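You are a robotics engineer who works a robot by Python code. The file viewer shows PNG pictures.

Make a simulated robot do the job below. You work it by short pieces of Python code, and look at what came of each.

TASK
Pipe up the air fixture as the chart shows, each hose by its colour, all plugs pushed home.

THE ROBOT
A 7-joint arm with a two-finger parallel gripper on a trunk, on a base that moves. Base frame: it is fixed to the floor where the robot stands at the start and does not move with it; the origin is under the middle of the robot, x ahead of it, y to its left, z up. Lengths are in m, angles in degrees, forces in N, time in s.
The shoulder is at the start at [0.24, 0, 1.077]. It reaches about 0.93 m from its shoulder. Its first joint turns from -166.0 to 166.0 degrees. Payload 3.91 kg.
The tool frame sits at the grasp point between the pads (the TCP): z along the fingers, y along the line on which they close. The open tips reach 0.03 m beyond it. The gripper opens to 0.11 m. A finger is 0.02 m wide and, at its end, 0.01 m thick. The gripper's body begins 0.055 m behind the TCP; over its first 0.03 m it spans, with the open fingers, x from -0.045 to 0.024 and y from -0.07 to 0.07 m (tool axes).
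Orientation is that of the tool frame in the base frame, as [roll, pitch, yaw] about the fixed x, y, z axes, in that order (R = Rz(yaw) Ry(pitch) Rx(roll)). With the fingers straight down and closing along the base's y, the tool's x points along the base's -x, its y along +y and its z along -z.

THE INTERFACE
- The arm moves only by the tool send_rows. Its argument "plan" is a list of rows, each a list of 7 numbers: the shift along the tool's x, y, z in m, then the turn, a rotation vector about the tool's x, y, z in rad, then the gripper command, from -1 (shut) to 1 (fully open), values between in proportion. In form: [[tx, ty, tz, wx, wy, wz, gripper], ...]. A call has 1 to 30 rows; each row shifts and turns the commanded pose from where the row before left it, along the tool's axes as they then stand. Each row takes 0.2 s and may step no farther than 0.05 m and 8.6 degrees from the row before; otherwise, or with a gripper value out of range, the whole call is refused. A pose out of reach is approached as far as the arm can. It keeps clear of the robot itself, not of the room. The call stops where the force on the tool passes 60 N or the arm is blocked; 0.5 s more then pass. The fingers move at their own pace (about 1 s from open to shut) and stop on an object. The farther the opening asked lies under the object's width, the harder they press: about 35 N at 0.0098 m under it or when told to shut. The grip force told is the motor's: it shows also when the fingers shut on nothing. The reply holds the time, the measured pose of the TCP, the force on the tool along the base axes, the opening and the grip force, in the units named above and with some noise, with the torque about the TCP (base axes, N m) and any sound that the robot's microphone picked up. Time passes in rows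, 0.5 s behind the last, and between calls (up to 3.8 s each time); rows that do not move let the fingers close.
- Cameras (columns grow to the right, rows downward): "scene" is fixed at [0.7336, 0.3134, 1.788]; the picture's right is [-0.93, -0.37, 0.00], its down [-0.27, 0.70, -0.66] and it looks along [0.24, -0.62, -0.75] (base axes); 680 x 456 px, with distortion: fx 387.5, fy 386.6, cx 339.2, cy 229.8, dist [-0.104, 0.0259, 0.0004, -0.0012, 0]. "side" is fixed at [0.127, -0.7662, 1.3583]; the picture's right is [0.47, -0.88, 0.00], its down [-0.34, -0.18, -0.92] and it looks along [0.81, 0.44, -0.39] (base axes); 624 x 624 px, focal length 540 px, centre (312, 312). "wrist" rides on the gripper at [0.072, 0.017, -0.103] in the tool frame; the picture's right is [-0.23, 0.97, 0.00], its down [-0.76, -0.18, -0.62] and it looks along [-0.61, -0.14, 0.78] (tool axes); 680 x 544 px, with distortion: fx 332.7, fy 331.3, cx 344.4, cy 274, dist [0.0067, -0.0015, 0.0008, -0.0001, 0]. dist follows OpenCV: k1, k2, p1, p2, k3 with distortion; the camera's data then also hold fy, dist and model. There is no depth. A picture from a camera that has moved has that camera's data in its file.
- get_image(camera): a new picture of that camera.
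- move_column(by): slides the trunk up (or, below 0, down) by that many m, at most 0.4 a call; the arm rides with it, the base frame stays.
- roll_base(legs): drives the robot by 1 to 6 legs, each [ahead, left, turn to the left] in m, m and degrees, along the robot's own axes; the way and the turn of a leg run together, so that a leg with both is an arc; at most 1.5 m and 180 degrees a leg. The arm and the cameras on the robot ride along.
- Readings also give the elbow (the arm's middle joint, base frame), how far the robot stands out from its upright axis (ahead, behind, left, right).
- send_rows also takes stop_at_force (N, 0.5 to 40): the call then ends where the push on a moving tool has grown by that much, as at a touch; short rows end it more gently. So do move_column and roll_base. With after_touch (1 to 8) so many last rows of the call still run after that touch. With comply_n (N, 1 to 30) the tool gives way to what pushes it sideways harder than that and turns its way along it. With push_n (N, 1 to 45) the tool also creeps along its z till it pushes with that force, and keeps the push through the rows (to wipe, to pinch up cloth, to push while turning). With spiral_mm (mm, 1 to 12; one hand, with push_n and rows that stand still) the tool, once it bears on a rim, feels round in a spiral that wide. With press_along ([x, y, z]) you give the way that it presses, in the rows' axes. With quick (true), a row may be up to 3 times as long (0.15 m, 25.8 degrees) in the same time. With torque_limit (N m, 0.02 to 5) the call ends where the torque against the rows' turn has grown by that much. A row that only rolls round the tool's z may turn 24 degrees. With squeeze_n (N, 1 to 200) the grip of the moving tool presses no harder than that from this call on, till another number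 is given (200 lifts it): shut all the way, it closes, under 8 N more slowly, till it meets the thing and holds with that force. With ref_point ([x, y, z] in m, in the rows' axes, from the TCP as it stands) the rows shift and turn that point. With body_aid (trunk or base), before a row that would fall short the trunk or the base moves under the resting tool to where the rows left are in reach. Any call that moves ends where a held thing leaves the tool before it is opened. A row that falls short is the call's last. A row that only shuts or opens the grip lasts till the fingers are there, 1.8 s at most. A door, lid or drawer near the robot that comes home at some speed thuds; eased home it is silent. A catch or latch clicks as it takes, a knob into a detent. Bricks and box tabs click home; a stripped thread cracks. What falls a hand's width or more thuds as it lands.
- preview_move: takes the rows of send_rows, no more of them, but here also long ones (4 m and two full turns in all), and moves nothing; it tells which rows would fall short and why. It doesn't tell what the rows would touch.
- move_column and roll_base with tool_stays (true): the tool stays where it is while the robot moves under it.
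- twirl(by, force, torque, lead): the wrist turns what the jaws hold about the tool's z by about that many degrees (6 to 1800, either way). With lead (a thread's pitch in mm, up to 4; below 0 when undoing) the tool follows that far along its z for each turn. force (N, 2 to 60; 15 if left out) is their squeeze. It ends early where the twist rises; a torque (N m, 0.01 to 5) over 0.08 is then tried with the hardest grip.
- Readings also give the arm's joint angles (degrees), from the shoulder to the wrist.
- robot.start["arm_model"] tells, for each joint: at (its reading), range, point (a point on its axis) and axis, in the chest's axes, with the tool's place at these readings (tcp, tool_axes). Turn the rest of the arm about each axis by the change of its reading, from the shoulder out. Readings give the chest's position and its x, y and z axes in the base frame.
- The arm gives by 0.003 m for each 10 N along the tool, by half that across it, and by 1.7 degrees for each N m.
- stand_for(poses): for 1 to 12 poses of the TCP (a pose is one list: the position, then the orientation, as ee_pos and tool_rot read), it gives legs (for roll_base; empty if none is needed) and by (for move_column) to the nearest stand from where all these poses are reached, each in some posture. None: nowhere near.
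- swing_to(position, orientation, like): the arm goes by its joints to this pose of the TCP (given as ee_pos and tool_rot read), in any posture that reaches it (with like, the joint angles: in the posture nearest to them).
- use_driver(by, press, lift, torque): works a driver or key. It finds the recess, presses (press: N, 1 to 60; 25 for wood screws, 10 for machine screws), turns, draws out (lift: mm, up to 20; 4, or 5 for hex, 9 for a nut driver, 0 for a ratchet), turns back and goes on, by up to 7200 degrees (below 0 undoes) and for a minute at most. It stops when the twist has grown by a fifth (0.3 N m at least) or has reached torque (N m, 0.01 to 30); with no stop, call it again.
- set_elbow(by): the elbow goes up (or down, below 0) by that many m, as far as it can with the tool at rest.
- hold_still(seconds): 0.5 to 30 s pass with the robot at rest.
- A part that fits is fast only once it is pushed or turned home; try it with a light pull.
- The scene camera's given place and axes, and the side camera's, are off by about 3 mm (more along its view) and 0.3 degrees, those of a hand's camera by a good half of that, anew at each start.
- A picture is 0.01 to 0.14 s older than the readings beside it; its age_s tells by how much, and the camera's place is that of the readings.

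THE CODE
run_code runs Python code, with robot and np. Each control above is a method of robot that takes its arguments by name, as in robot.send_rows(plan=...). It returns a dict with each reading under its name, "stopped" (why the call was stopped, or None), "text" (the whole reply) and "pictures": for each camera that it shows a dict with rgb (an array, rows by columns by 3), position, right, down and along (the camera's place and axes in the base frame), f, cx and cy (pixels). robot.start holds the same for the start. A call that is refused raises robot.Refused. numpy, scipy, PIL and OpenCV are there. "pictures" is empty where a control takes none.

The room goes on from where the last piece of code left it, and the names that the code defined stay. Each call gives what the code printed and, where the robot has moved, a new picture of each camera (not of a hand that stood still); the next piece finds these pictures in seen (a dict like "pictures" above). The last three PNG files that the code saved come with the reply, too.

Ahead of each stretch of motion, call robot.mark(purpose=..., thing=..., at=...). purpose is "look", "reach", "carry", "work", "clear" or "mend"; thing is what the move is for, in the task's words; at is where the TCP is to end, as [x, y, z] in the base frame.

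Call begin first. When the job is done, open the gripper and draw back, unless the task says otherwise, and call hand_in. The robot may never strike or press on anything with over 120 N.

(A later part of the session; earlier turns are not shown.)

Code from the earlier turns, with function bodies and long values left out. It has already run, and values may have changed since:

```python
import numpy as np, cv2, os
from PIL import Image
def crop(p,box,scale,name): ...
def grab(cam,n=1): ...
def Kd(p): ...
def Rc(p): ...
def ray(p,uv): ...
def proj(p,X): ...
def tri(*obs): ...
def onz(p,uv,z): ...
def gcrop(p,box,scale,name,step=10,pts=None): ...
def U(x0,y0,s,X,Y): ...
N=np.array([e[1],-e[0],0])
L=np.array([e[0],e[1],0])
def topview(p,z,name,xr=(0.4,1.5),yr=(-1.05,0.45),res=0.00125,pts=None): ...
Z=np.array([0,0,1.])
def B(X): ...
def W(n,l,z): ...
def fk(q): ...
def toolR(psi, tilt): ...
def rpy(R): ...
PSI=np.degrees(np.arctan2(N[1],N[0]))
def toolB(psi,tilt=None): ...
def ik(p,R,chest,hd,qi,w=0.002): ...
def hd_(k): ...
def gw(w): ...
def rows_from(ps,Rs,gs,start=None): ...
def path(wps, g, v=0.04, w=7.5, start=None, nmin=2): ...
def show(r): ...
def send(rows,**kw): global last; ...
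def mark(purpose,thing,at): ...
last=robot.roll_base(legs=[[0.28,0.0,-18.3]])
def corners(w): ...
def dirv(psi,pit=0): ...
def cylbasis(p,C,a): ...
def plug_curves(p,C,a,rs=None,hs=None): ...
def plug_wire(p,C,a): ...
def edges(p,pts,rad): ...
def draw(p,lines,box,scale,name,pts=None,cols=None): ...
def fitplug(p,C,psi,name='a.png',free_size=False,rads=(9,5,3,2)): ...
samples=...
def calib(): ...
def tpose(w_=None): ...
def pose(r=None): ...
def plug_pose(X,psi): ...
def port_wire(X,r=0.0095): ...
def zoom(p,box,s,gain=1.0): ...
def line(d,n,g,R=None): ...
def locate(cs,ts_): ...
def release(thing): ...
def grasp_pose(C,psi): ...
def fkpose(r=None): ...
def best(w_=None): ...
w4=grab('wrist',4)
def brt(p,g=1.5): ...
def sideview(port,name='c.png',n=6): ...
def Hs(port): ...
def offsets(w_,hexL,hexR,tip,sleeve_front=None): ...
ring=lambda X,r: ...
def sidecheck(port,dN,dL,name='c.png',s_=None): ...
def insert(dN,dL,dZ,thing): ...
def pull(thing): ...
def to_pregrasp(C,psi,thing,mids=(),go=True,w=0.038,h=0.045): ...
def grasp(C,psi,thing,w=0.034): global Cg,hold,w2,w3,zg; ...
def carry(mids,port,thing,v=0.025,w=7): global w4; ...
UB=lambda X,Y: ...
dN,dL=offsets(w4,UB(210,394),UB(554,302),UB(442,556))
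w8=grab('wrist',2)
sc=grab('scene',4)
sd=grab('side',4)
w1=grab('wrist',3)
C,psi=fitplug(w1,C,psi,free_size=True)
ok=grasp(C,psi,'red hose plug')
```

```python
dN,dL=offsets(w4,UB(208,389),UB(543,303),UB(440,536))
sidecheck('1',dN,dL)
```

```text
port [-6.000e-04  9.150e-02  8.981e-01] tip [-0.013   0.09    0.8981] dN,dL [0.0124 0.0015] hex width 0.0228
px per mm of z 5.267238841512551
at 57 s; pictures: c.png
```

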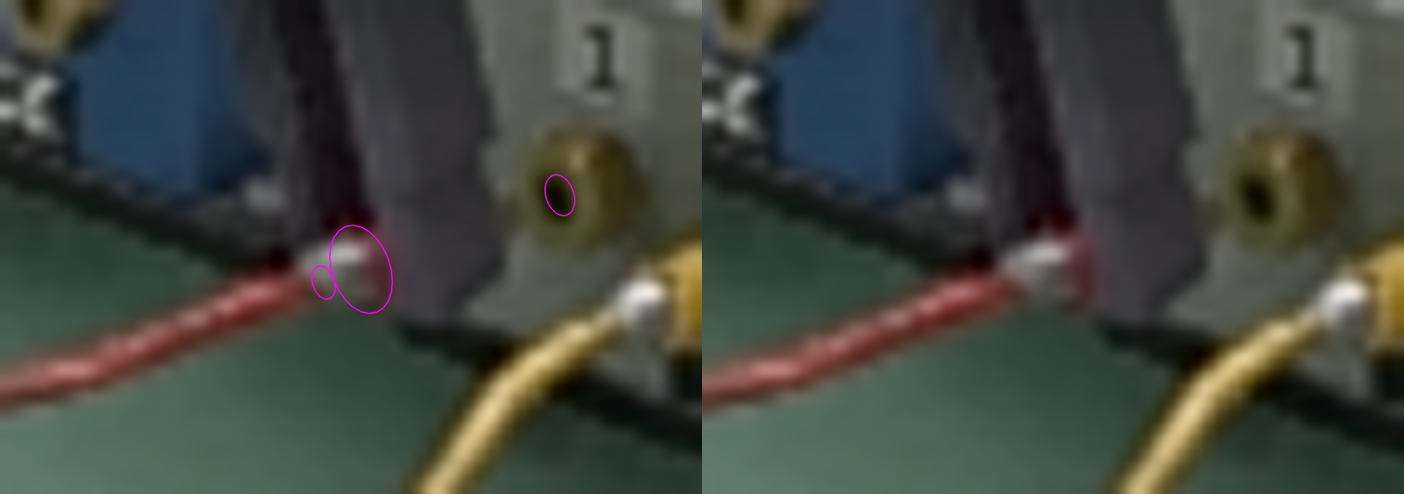

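```python
ok=insert(dN,dL,-0.0008,'red hose plug in valve block port 1');print(ok)
w8=grab('wrist',2);sc=grab('scene',4);sd=grab('side',6)
Image.fromarray(zoom(w8,(270,130,410,290),4,1.5)).save('a.png')
topview(sd,0.857,'b.png');gcrop(sd,(165,320,235,390),14,'c.png',5)
```

```text
t 58.8 stopped None | TCP bench [-0.0301  0.0939  0.9212] rot [-179.8, -15.1, -18.6] F(NLZ) [-3.6 -0.   0.8] w 0.0143 35.0 q [-47.5, 98.3, 93.9, 76.1, 88.3, 75.0, -28.8] elbow z 1.1272
   > joints allow a turn about the tool's z of: [200.0, -140.0]
in by 0.0046 [ 0.0171  0.0012 -0.0015]
t 60.1 stopped None | TCP bench [-0.0221  0.0939  0.9226] rot [-179.8, -14.3, -18.6] F(NLZ) [-20.   -0.4   0.6] w 0.0143 35.3 q [-45.3, 98.0, 94.1, 72.2, 87.7, 75.9, -27.0] elbow z 1.1233
   > joints allow a turn about the tool's z of: [190.0, -140.0]
   > heard: snap
in by 0.0144 [-0.021   0.0927  0.9232]
t 61.0 stopped None | TCP bench [-0.0223  0.0935  0.9214] rot [-179.8, -15.9, -18.6] F(NLZ) [8.3 0.  1.1] w 0.0143 35.1 q [-46.7, 98.2, 94.0, 74.6, 88.8, 74.4, -28.3] elbow z 1.1266
   > mean force: [7.15, -2.83, 0.53]
   > joints allow a turn about the tool's z of: [200.0, -140.0]
seated at [-0.0226  0.0933  0.922 ]
True
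at 61 s; pictures: scene, wrist, side, a.png, b.png, c.png
```

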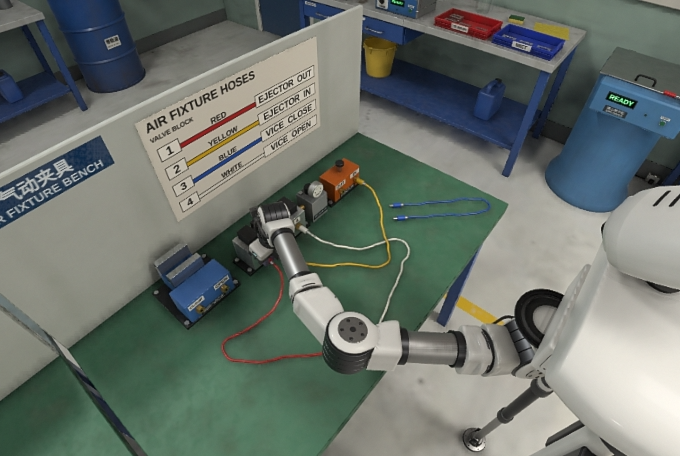

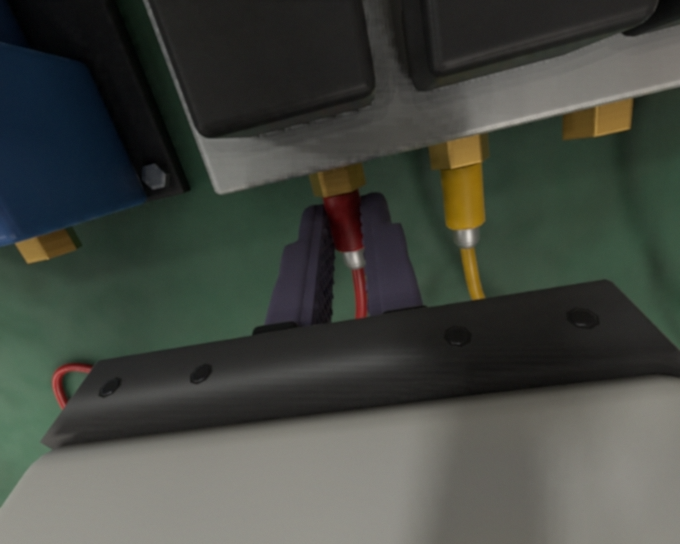

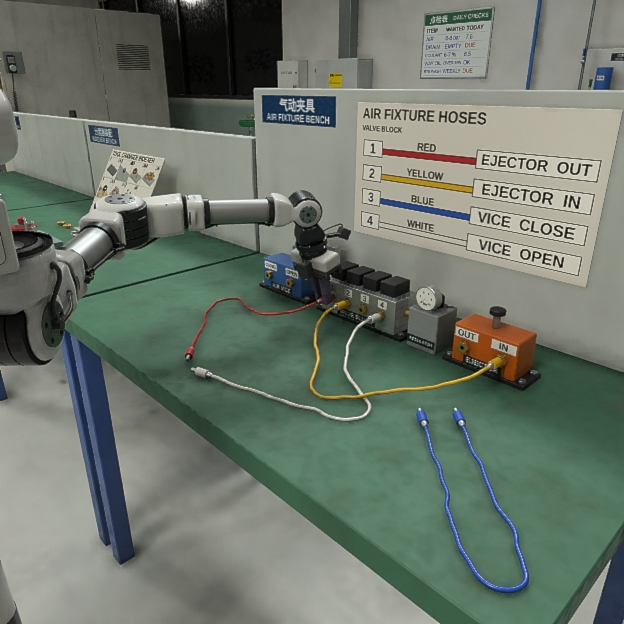

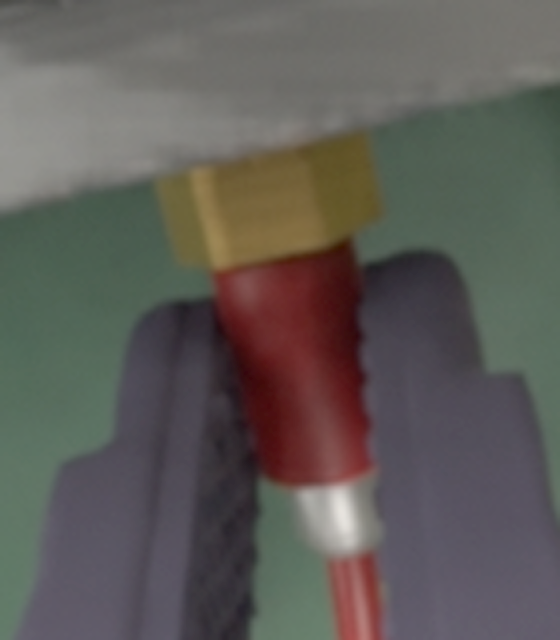

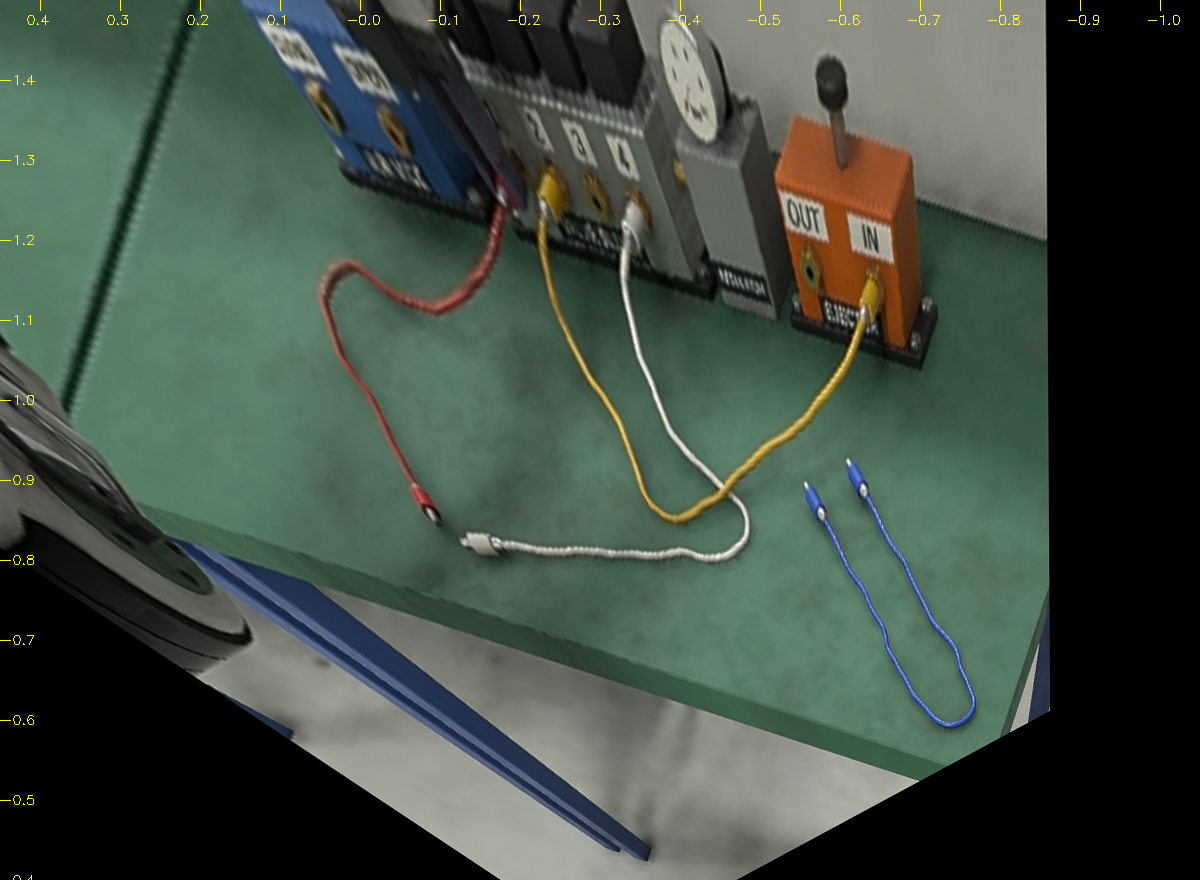

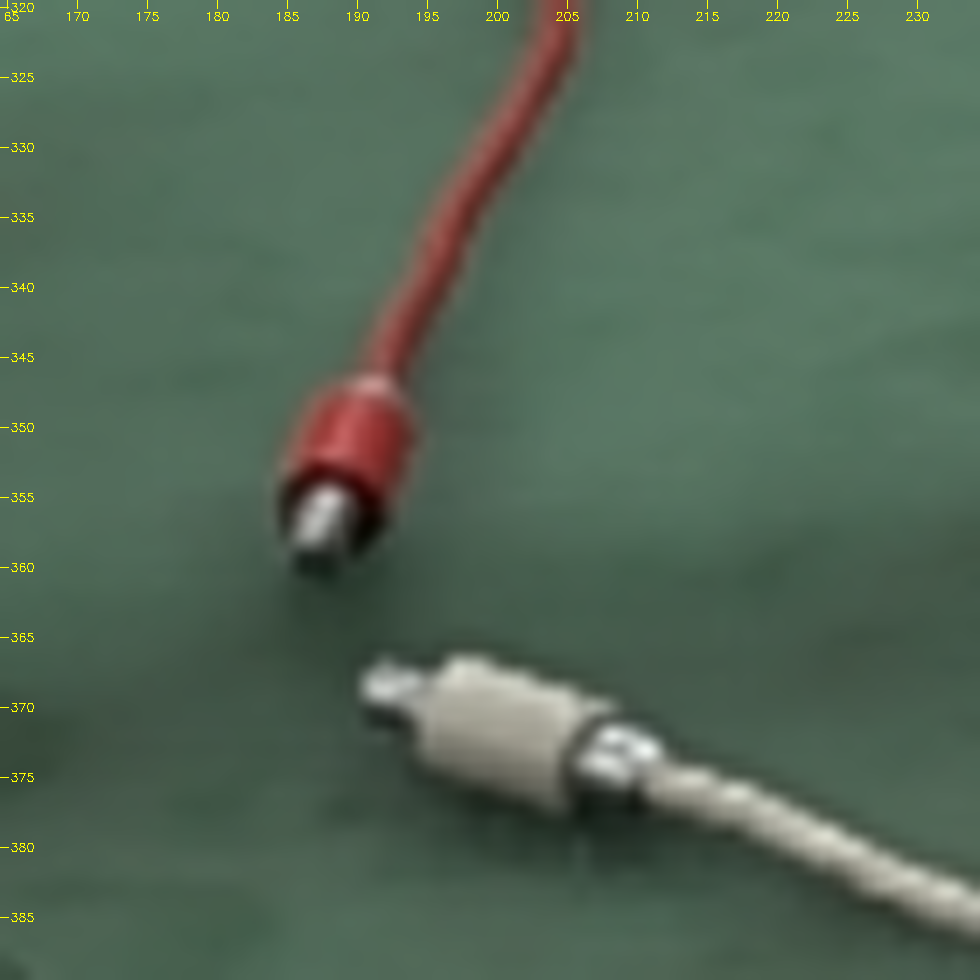

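```python
US=lambda X,Y:U(165,320,14,X,Y)
C,psi=locate([(sd,US(346,474))],[(sd,US(312,546))])
d=onz(sd,US(312,546),.8615)-onz(sd,US(385,350),.8615);print(np.degrees(np.arctan2(d[1],d[0])))
CW,psiW=locate([(sd,US(512,733))],[(sd,US(368,685))])
psi=(psi+np.degrees(np.arctan2(d[1],d[0])))/2
chest=np.array(last['chest position']);q=np.array(last['joint angles'])
for X,ps in((C,psi),(CW,psiW)):
    pg,Rg=grasp_pose(X,ps);qq,e=ik(pg,Rg,chest,-18.2,q);print(qq.round(0),round(e,4))
p,R=pose();pg,Rg=grasp_pose(C,psi)
rows=path([(p-R[:,2]*0.04,R),(pg+Z*0.045,Rg),(pg,Rg)],0,v=0.04,w=8);print(len(rows),robot.preview_move(plan=rows)['text'])
pg,Rg=grasp_pose(CW,psiW)
rows=path([(p-R[:,2]*0.04,R),(pg+Z*0.045,Rg),(pg,Rg)],0,v=0.04,w=8);print(len(rows),robot.preview_move(plan=rows)['text'])
```

```text
located [ 0.8628 -0.0891  0.8615] [-0.3522  0.1323  0.8615] -152.0 0.0222
-149.37339311328685
located [ 0.814  -0.1588  0.8615] [-0.3764  0.0508  0.8615] 87.2 0.0258
[-87.  86.  87. 120.  77.  97.  98.] 0.0
[ -67.  121.  102.  138.   78.   74. -169.] 0.0225
20 every row is in reach
17 every row is in reach
at 61 s; pictures: scene, wrist, side
```

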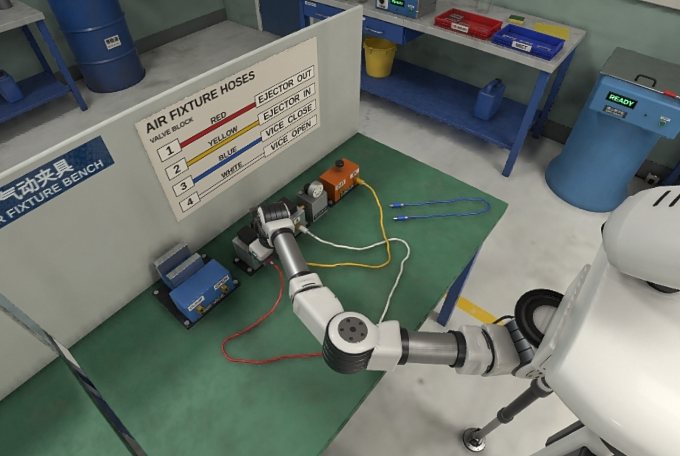

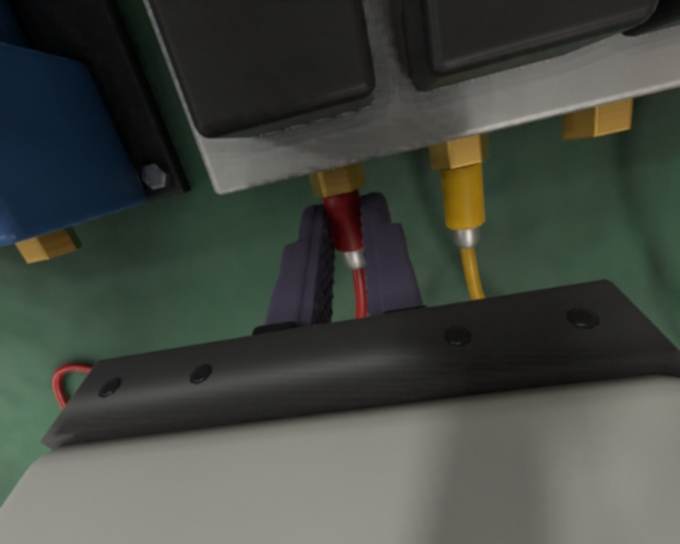

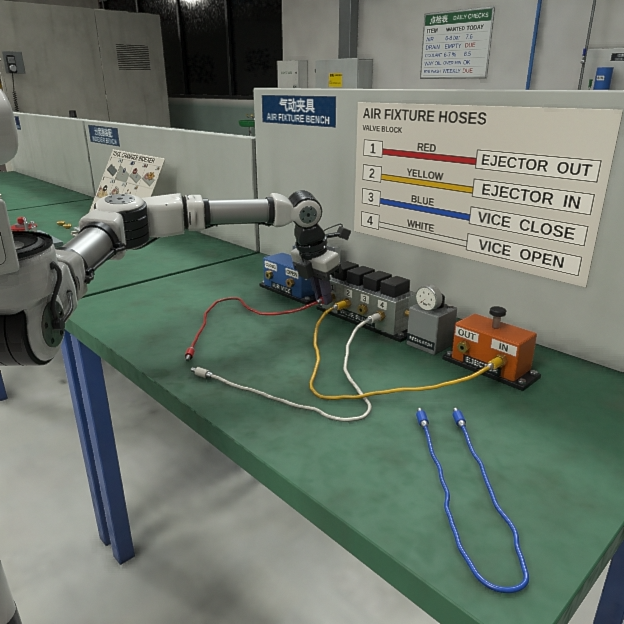

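```python
release('red plug in port 1')
to_pregrasp(C,psi,'second red hose plug')
w1=grab('wrist',3);samples.append((last['ee_pos'],last['tool_rot'],w1))
C,psi=fitplug(w1,C,psi,free_size=True,rads=(12,8,5,3,2))
```

```text
t 61.9 stopped None | TCP bench [-0.0223  0.0938  0.9214] rot [179.9, -15.5, -18.5] F(NLZ) [ 0.  -1.4  0.3] w 0.0346 0.0 q [-46.4, 98.0, 93.9, 74.0, 88.3, 74.7, -27.8] elbow z 1.1234
   > joints allow a turn about the tool's z of: [200.0, -140.0]
19 every row is in reach
t 66.2 stopped None | TCP bench [-0.3446  0.1404  0.929 ] rot [179.8, -15.2, -150.6] F(NLZ) [0.7 0.7 0. ] w 0.0377 0.1 q [-86.1, 90.3, 83.2, 119.5, 71.1, 98.1, 97.1] elbow z 1.0892
   > joints allow a turn about the tool's z of: [80.0, -140.0]
fit [ 0.8674 -0.0814  0.858 ] [-0.3502  0.141   0.858 ] psi -149.5 size [0.0078 0.0125] med res 0.04
at 66 s; pictures: scene, wrist, side, a.png
```

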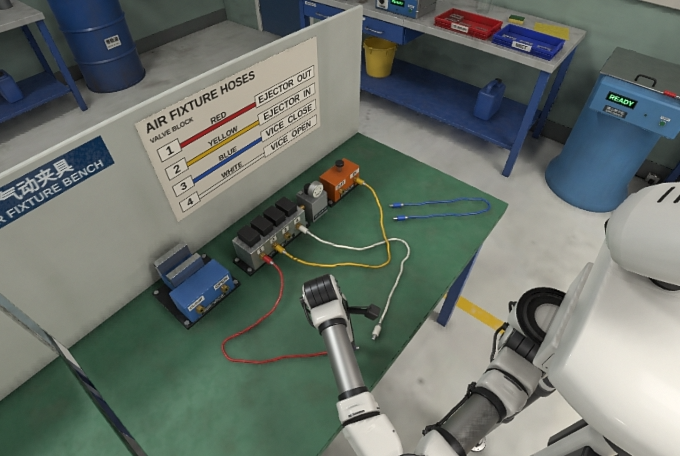

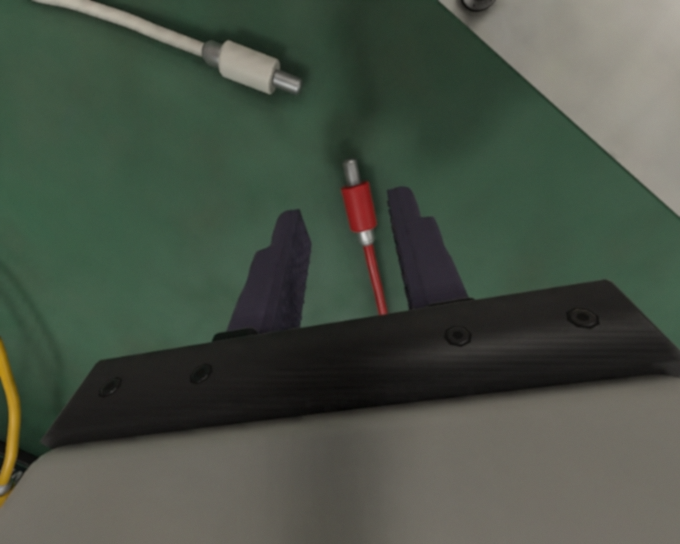

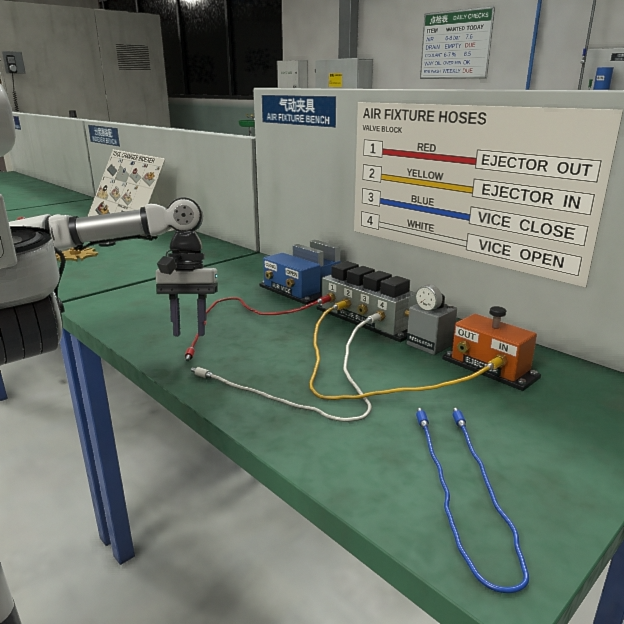

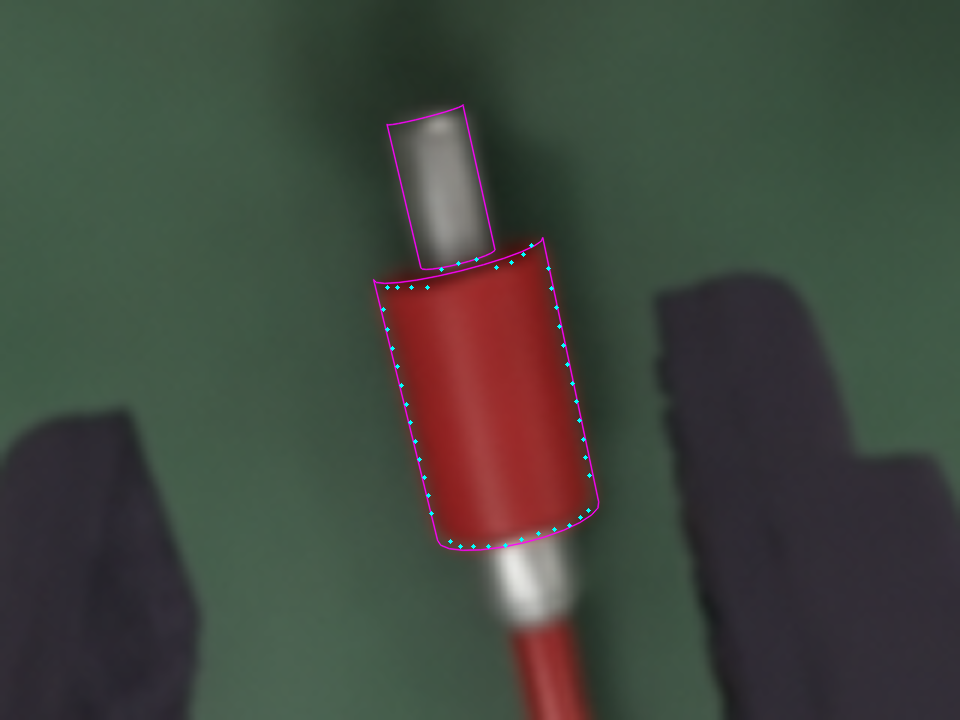

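```python
ok=grasp(C,psi,'second red hose plug')
if ok: carry([(Cg+Z*0.035+0.005*N,psi+4),(W(-0.275,0.0,0.975),-105),(W(-0.155,-0.19,0.965),-60),(W(-0.065,-0.258,0.91),PSI-6)],'OUT','red hose plug to ejector OUT',v=0.028)
```

```text
t 67.3 stopped None | TCP bench [-0.3456  0.1459  0.8823] rot [179.9, -15.0, -149.6] F(NLZ) [-1.2 -0.1 -1.1] w 0.0343 0.0 q [-87.1, 87.2, 88.5, 119.7, 76.9, 95.0, 98.0] elbow z 1.0628
   > joints allow a turn about the tool's z of: [70.0, -220.0]
fit [ 0.8659 -0.0816  0.858 ] [-0.3516  0.1404  0.858 ] psi -150.1 size [0.0078 0.0128] med res 0.26
plug in tool [0.0026 0.0016 0.026 ] z 0.8828
t 68.2 stopped None | TCP bench [-0.3462  0.1476  0.8831] rot [179.9, -15.0, -149.7] F(NLZ) [ 0.  -0.4 -0.2] w 0.0142 35.1 q [-87.3, 87.1, 88.5, 119.7, 77.0, 95.1, 98.2] elbow z 1.0694
   > joints allow a turn about the tool's z of: [70.0, -220.0]
zg 0.8829 hold [0.0024 0.0012 0.0264]
23 every row is in reach
t 73.2 stopped None | TCP bench [-0.0459 -0.2619  0.925 ] rot [180.0, -15.0, -18.4] F(NLZ) [-0.8  1.4 -0.7] w 0.0142 35.5 q [-8.9, 104.1, 105.2, 67.2, 83.6, 73.5, -57.5] elbow z 1.1629
   > joints allow a turn about the tool's z of: [230.0, -110.0]
off target [-0.0007  0.001   0.0018] plug z 0.8995
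at 73 s; pictures: scene, wrist, side, a.png, b.png
```

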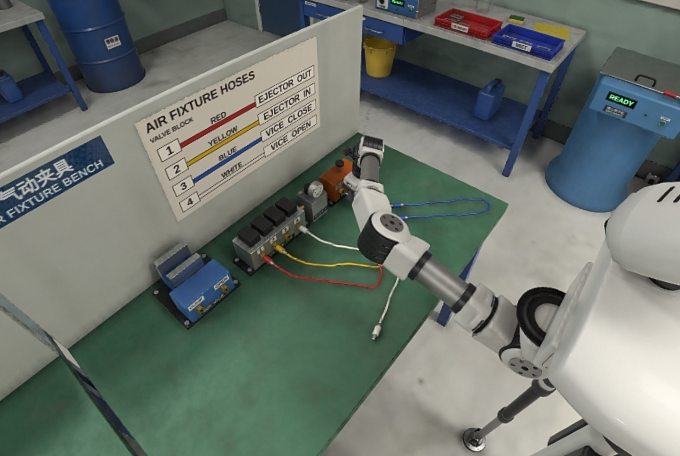

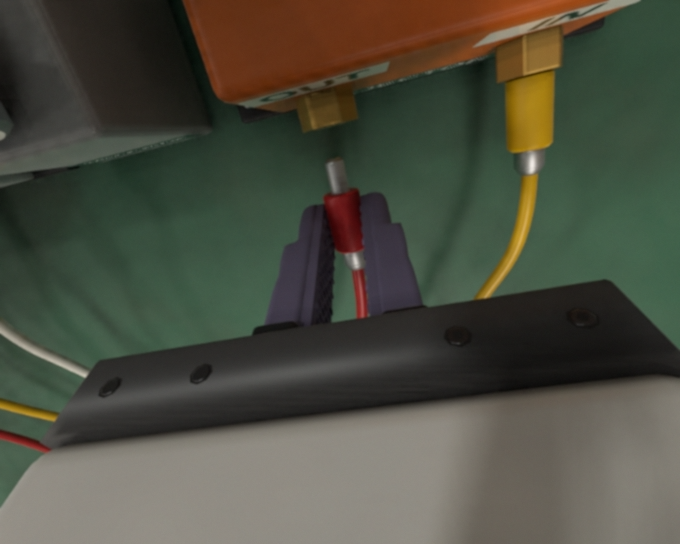

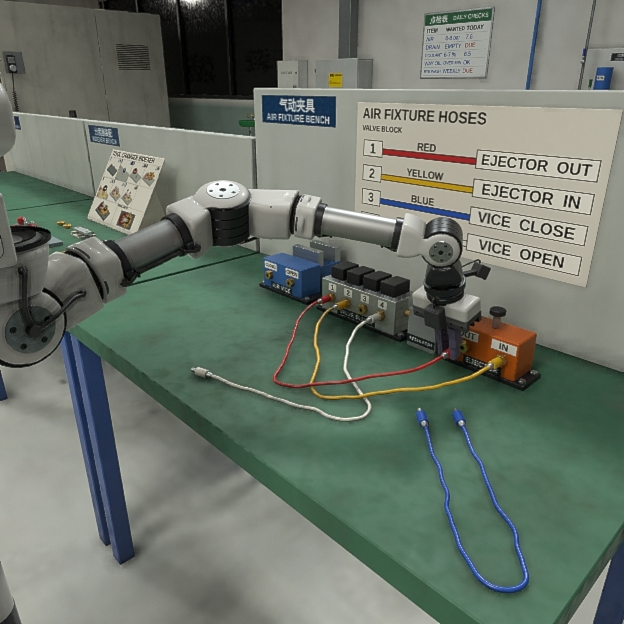

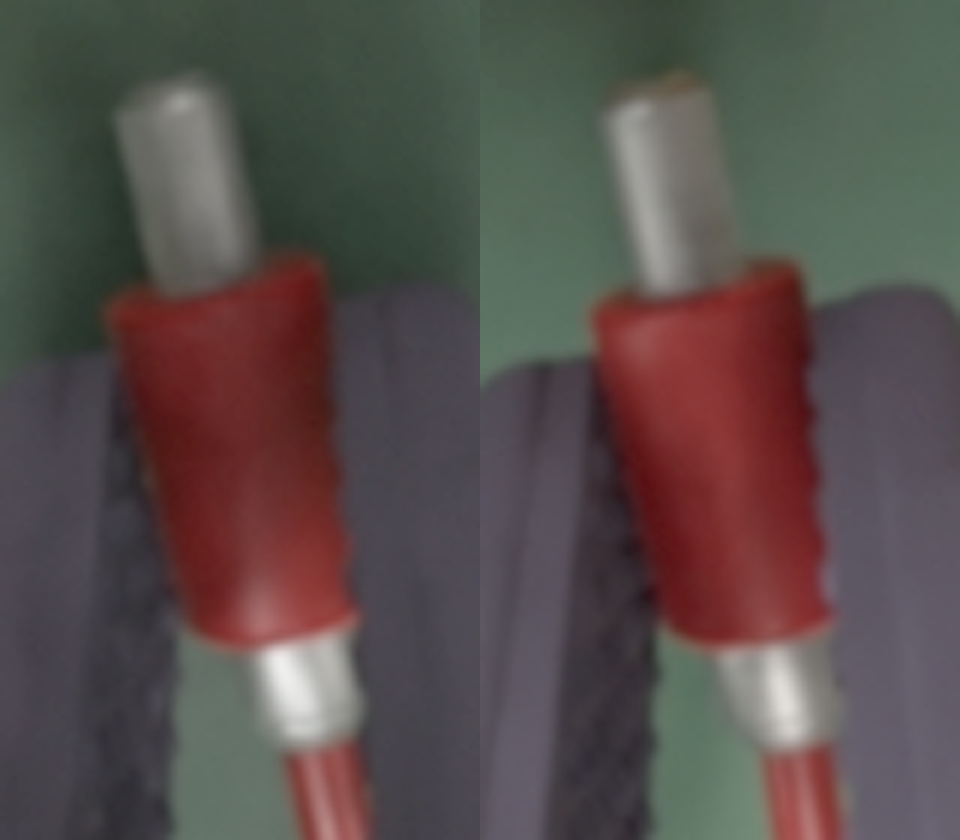

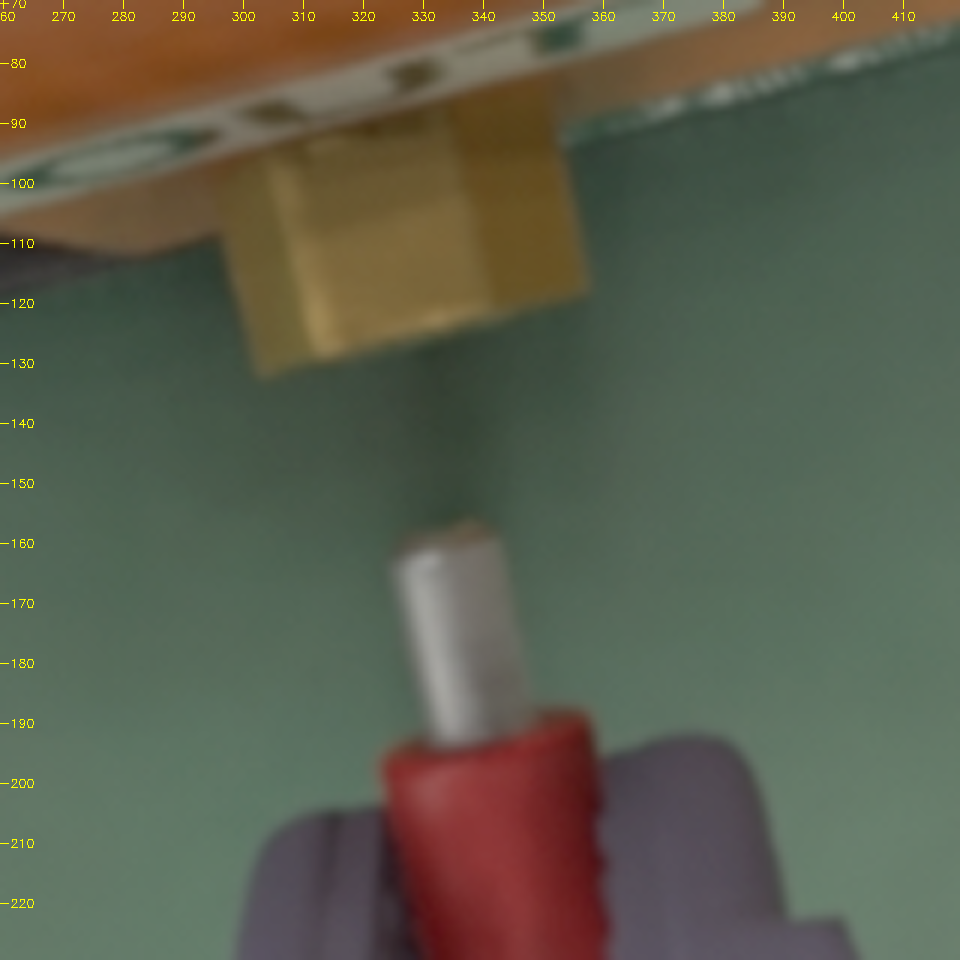

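```python
dN,dL=offsets(w4,UB(257,381),UB(593,292),UB(447,542))
sidecheck('OUT',dN,dL)
```

```text
port [ 0.0011 -0.266   0.8989] tip [-0.0117 -0.2646  0.8989] dN,dL [ 0.0128 -0.0014] hex width 0.0228
px per mm of z 6.260746094845047
at 73 s; pictures: c.png
```

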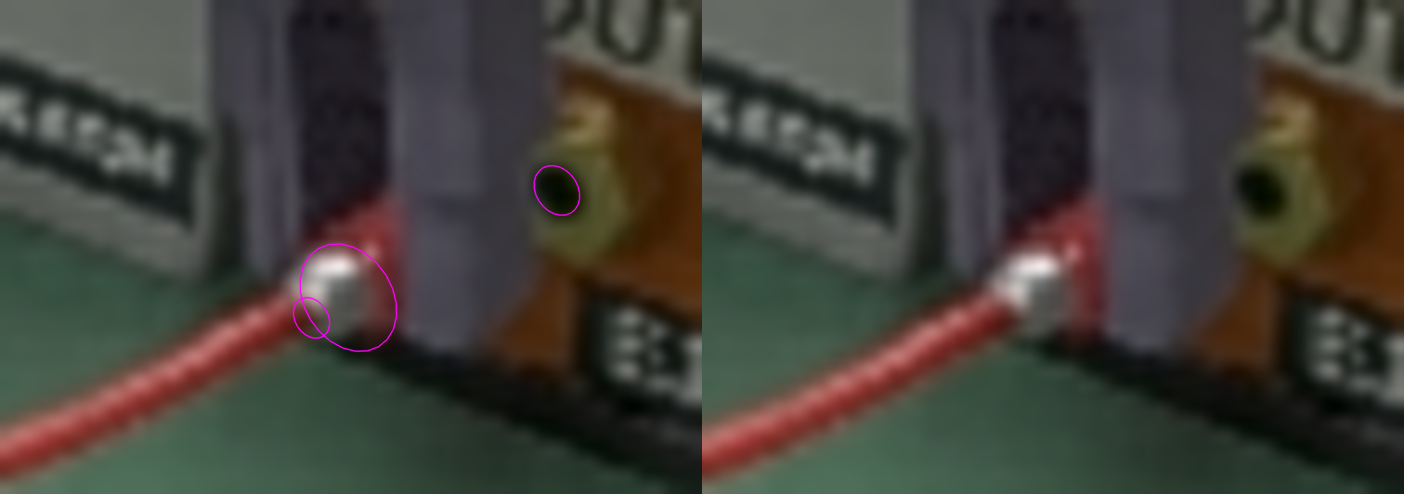

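```python
ok=insert(dN,dL,-0.0020,'red hose plug in ejector OUT');print(ok)
w8=grab('wrist',2);sc=grab('scene',4);sd=grab('side',6)
Image.fromarray(zoom(w8,(270,130,410,290),4,1.5)).save('a.png')
topview(sd,0.857,'b.png');gcrop(sc,(350,305,400,355),14,'c.png',5)
```

```text
t 74.9 stopped None | TCP bench [-0.0273 -0.2626  0.9227] rot [-179.9, -15.1, -18.5] F(NLZ) [-3.5 -0.4 -0.1] w 0.0142 35.3 q [-6.4, 102.7, 105.5, 61.1, 83.5, 73.8, -53.9] elbow z 1.1564
   > joints allow a turn about the tool's z of: [220.0, -120.0]
in by 0.0055 [ 0.0183 -0.0011 -0.0019]
t 76.2 stopped None | TCP bench [-0.0191 -0.2633  0.9233] rot [-179.9, -14.4, -18.4] F(NLZ) [-15.1   2.9   0.5] w 0.0142 35.0 q [-4.7, 101.9, 105.4, 57.0, 83.0, 74.7, -51.4] elbow z 1.1474
   > joints allow a turn about the tool's z of: [220.0, -120.0]
   > heard: snap
in by 0.014 [-0.0187 -0.2643  0.923 ]
t 77.1 stopped None | TCP bench [-0.0203 -0.2629  0.922 ] rot [179.7, -15.7, -18.6] F(NLZ) [ 5.1 -3.9 -1.2] w 0.0142 34.9 q [-5.9, 102.4, 105.5, 59.5, 83.8, 73.4, -52.9] elbow z 1.1474
   > mean force: [3.39, -3.52, -1.21]
   > joints allow a turn about the tool's z of: [220.0, -120.0]
seated at [-0.0187 -0.2635  0.9227]
True
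at 77 s; pictures: scene, wrist, side, a.png, b.png, c.png
```

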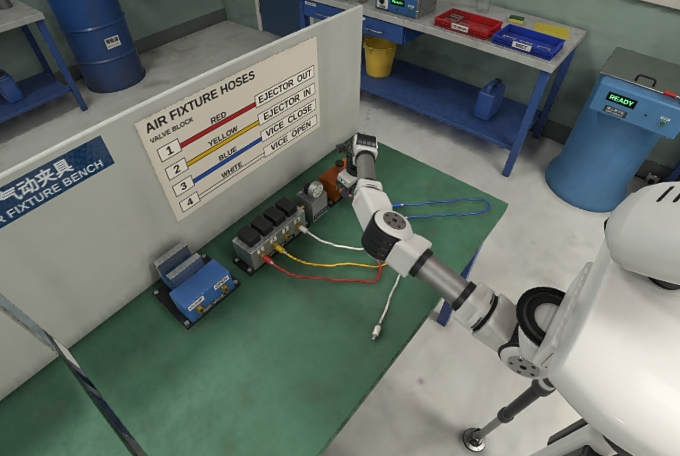

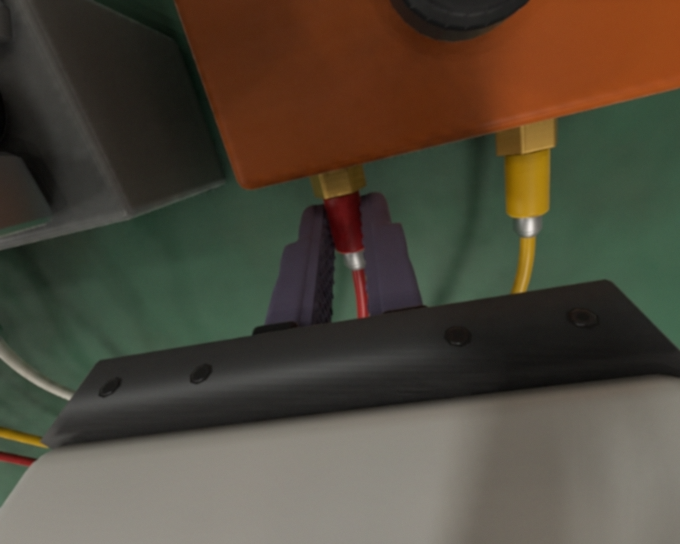

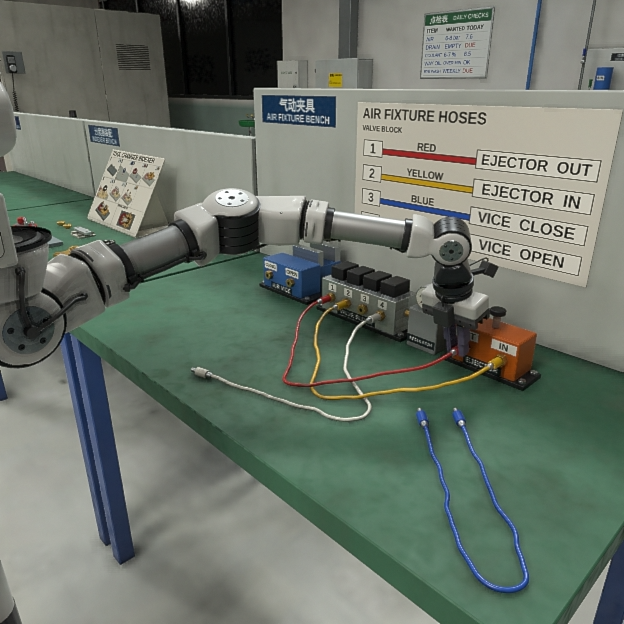

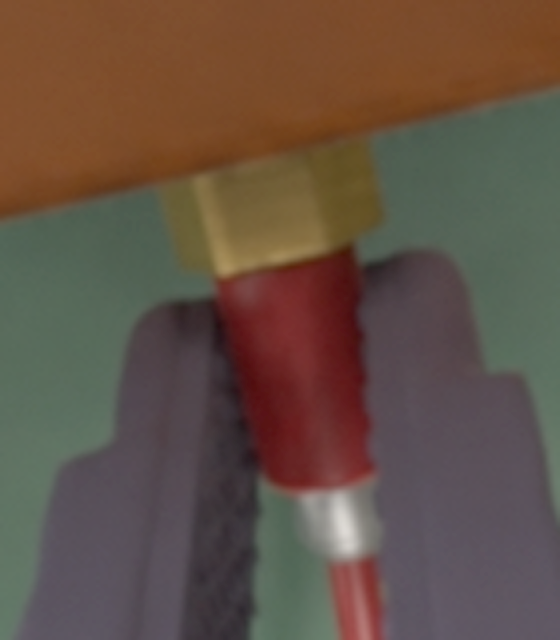

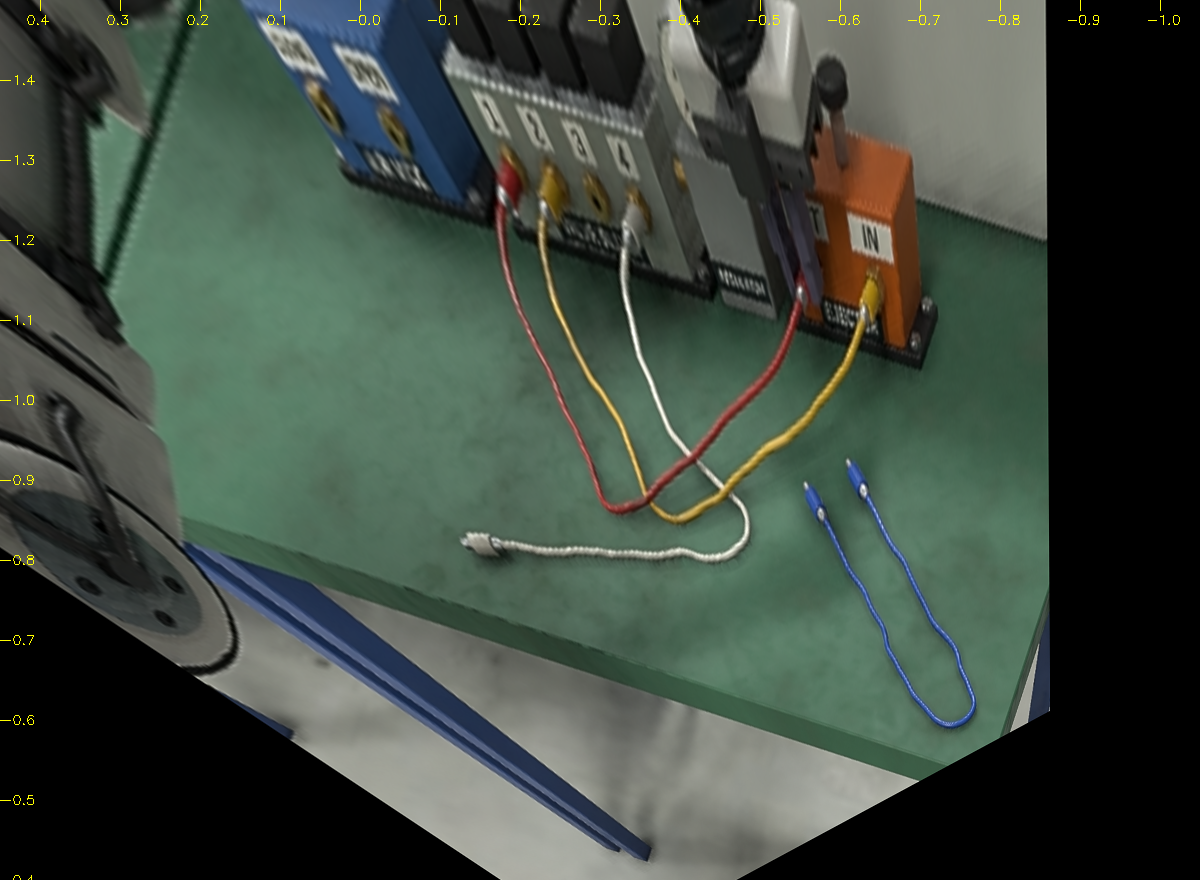

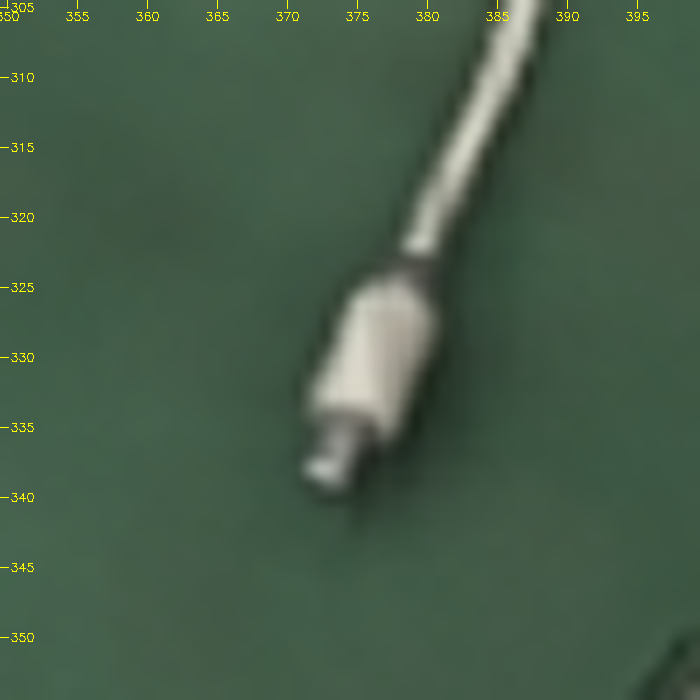

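```python
C,psi=locate([(sc,U(350,305,14,373,360)),(sd,US(512,733))],[(sc,U(350,305,14,323,482)),(sd,US(368,685))])
release('red plug in ejector OUT')
rows=to_pregrasp(C,psi,'second white hose plug')
w1=grab('wrist',3);samples.append((last['ee_pos'],last['tool_rot'],w1))
C,psi=fitplug(w1,C,psi,free_size=True,rads=(10,7,5,3,2))
pg,Rg=grasp_pose(C,psi);print(robot.preview_move(plan=path([(pg,Rg)],gw(0.034),v=0.016))['text'])
```

```text
located [ 0.8149 -0.1576  0.8606] [-0.376   0.0522  0.8606] 87.3 0.0264
t 78.0 stopped None | TCP bench [-0.0202 -0.2629  0.9221] rot [-179.9, -15.5, -18.2] F(NLZ) [-0.4  0.4  0.1] w 0.0345 0.1 q [-5.3, 102.3, 105.6, 58.6, 83.7, 74.0, -52.9] elbow z 1.1483
   > joints allow a turn about the tool's z of: [220.0, -120.0]
17 every row is in reach
t 81.9 stopped None | TCP bench [-0.3725  0.0504  0.9277] rot [179.8, -14.6, 87.3] F(NLZ) [-0.   0.4  0.3] w 0.0375 0.0 q [-71.5, 111.2, 90.5, 137.3, 78.4, 88.6, -169.7] elbow z 1.2159
   > joints allow a turn about the tool's z of: [340.0, 0.0]
fit [ 0.8187 -0.1549  0.858 ] [-0.3733  0.0559  0.858 ] psi 86.9 size [0.008  0.0127] med res 0.07
every row is in reach
at 82 s; pictures: scene, wrist, side, a.png
```

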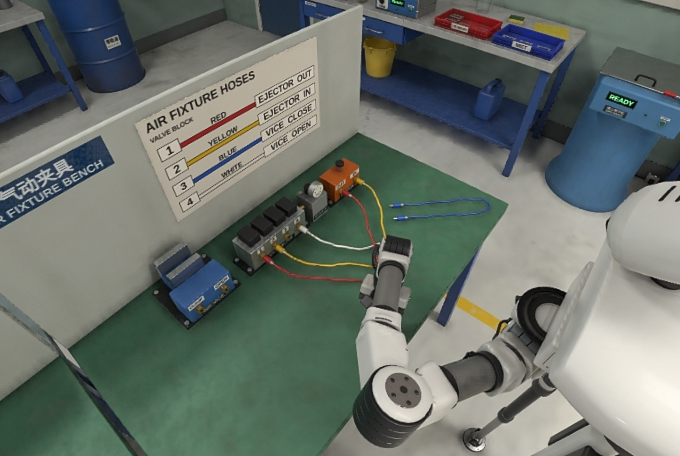

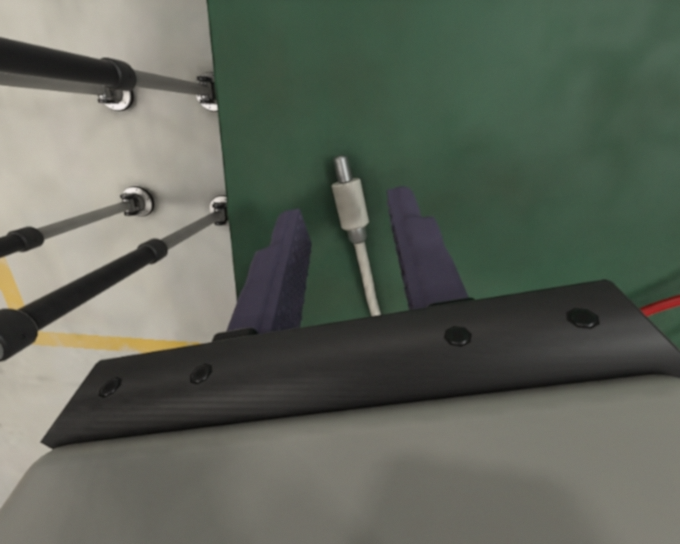

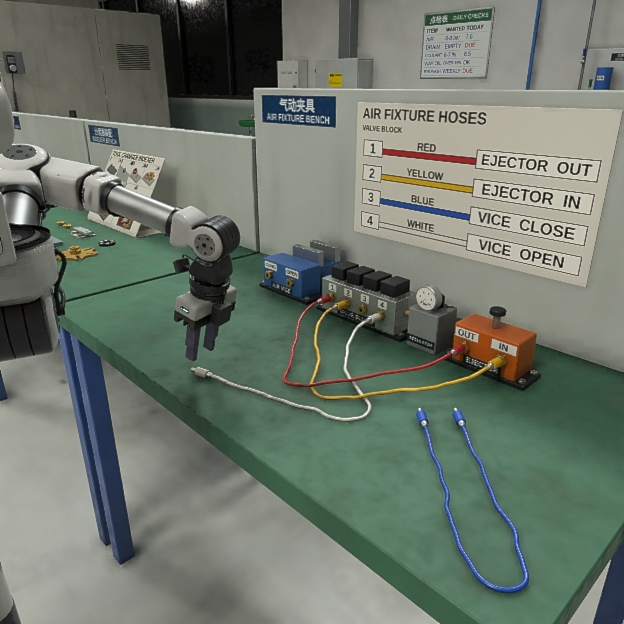

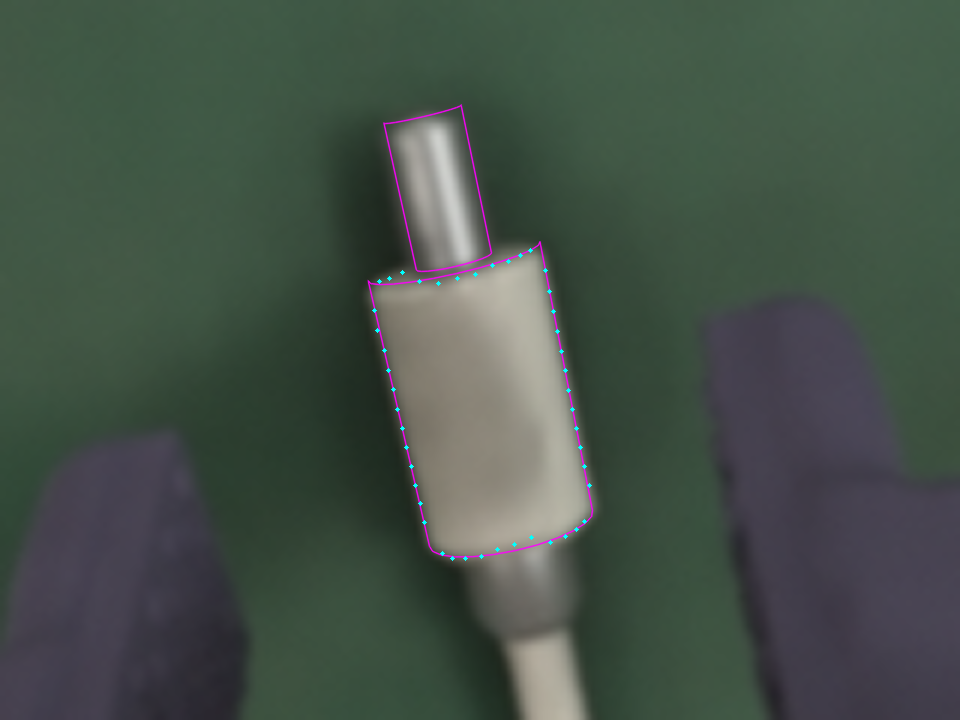

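```python
ok=grasp(C,psi,'second white hose plug')
if ok: carry([(Cg+Z*0.014+0.012*L+0.004*N,psi-4),(W(-0.33,0.17,0.878),55),(W(-0.21,0.24,0.888),15),(W(-0.085,0.24,0.897),PSI+4)],'OPEN','white hose plug to vice OPEN',v=0.026)
```

```text
t 83.1 stopped None | TCP bench [-0.3741  0.0488  0.8827] rot [-179.8, -15.0, 86.7] F(NLZ) [ 0.  -0.4 -0.3] w 0.0346 0.1 q [-68.7, 109.1, 97.0, 137.8, 83.9, 86.2, -171.8] elbow z 1.1892
   > joints allow a turn about the tool's z of: [340.0, 0.0]
fit [ 0.8186 -0.1549  0.858 ] [-0.3733  0.056   0.858 ] psi 86.8 size [0.008  0.0128] med res 0.27
plug in tool [0.0024 0.0024 0.0253] z 0.8824
t 83.9 stopped None | TCP bench [-0.3723  0.0488  0.8819] rot [-179.6, -15.5, 86.7] F(NLZ) [-0.7 -0.   0.3] w 0.0145 34.8 q [-68.3, 109.2, 97.3, 137.4, 83.7, 86.5, -171.8] elbow z 1.1884
   > joints allow a turn about the tool's z of: [340.0, 0.0]
zg 0.8824 hold [0.0023 0.0012 0.0259]
19 every row is in reach
t 88.1 stopped None | TCP bench [-0.0429  0.2395  0.9218] rot [179.7, -15.1, -18.6] F(NLZ) [ 0.9  0.3 -0.9] w 0.0145 35.2 q [-56.3, 96.8, 93.5, 67.0, 84.7, 74.5, -10.4] elbow z 1.121
   > joints allow a turn about the tool's z of: [180.0, -160.0]
off target [ 0.0018 -0.0005 -0.0009] plug z 0.8968
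at 88 s; pictures: scene, wrist, side, a.png, b.png
```

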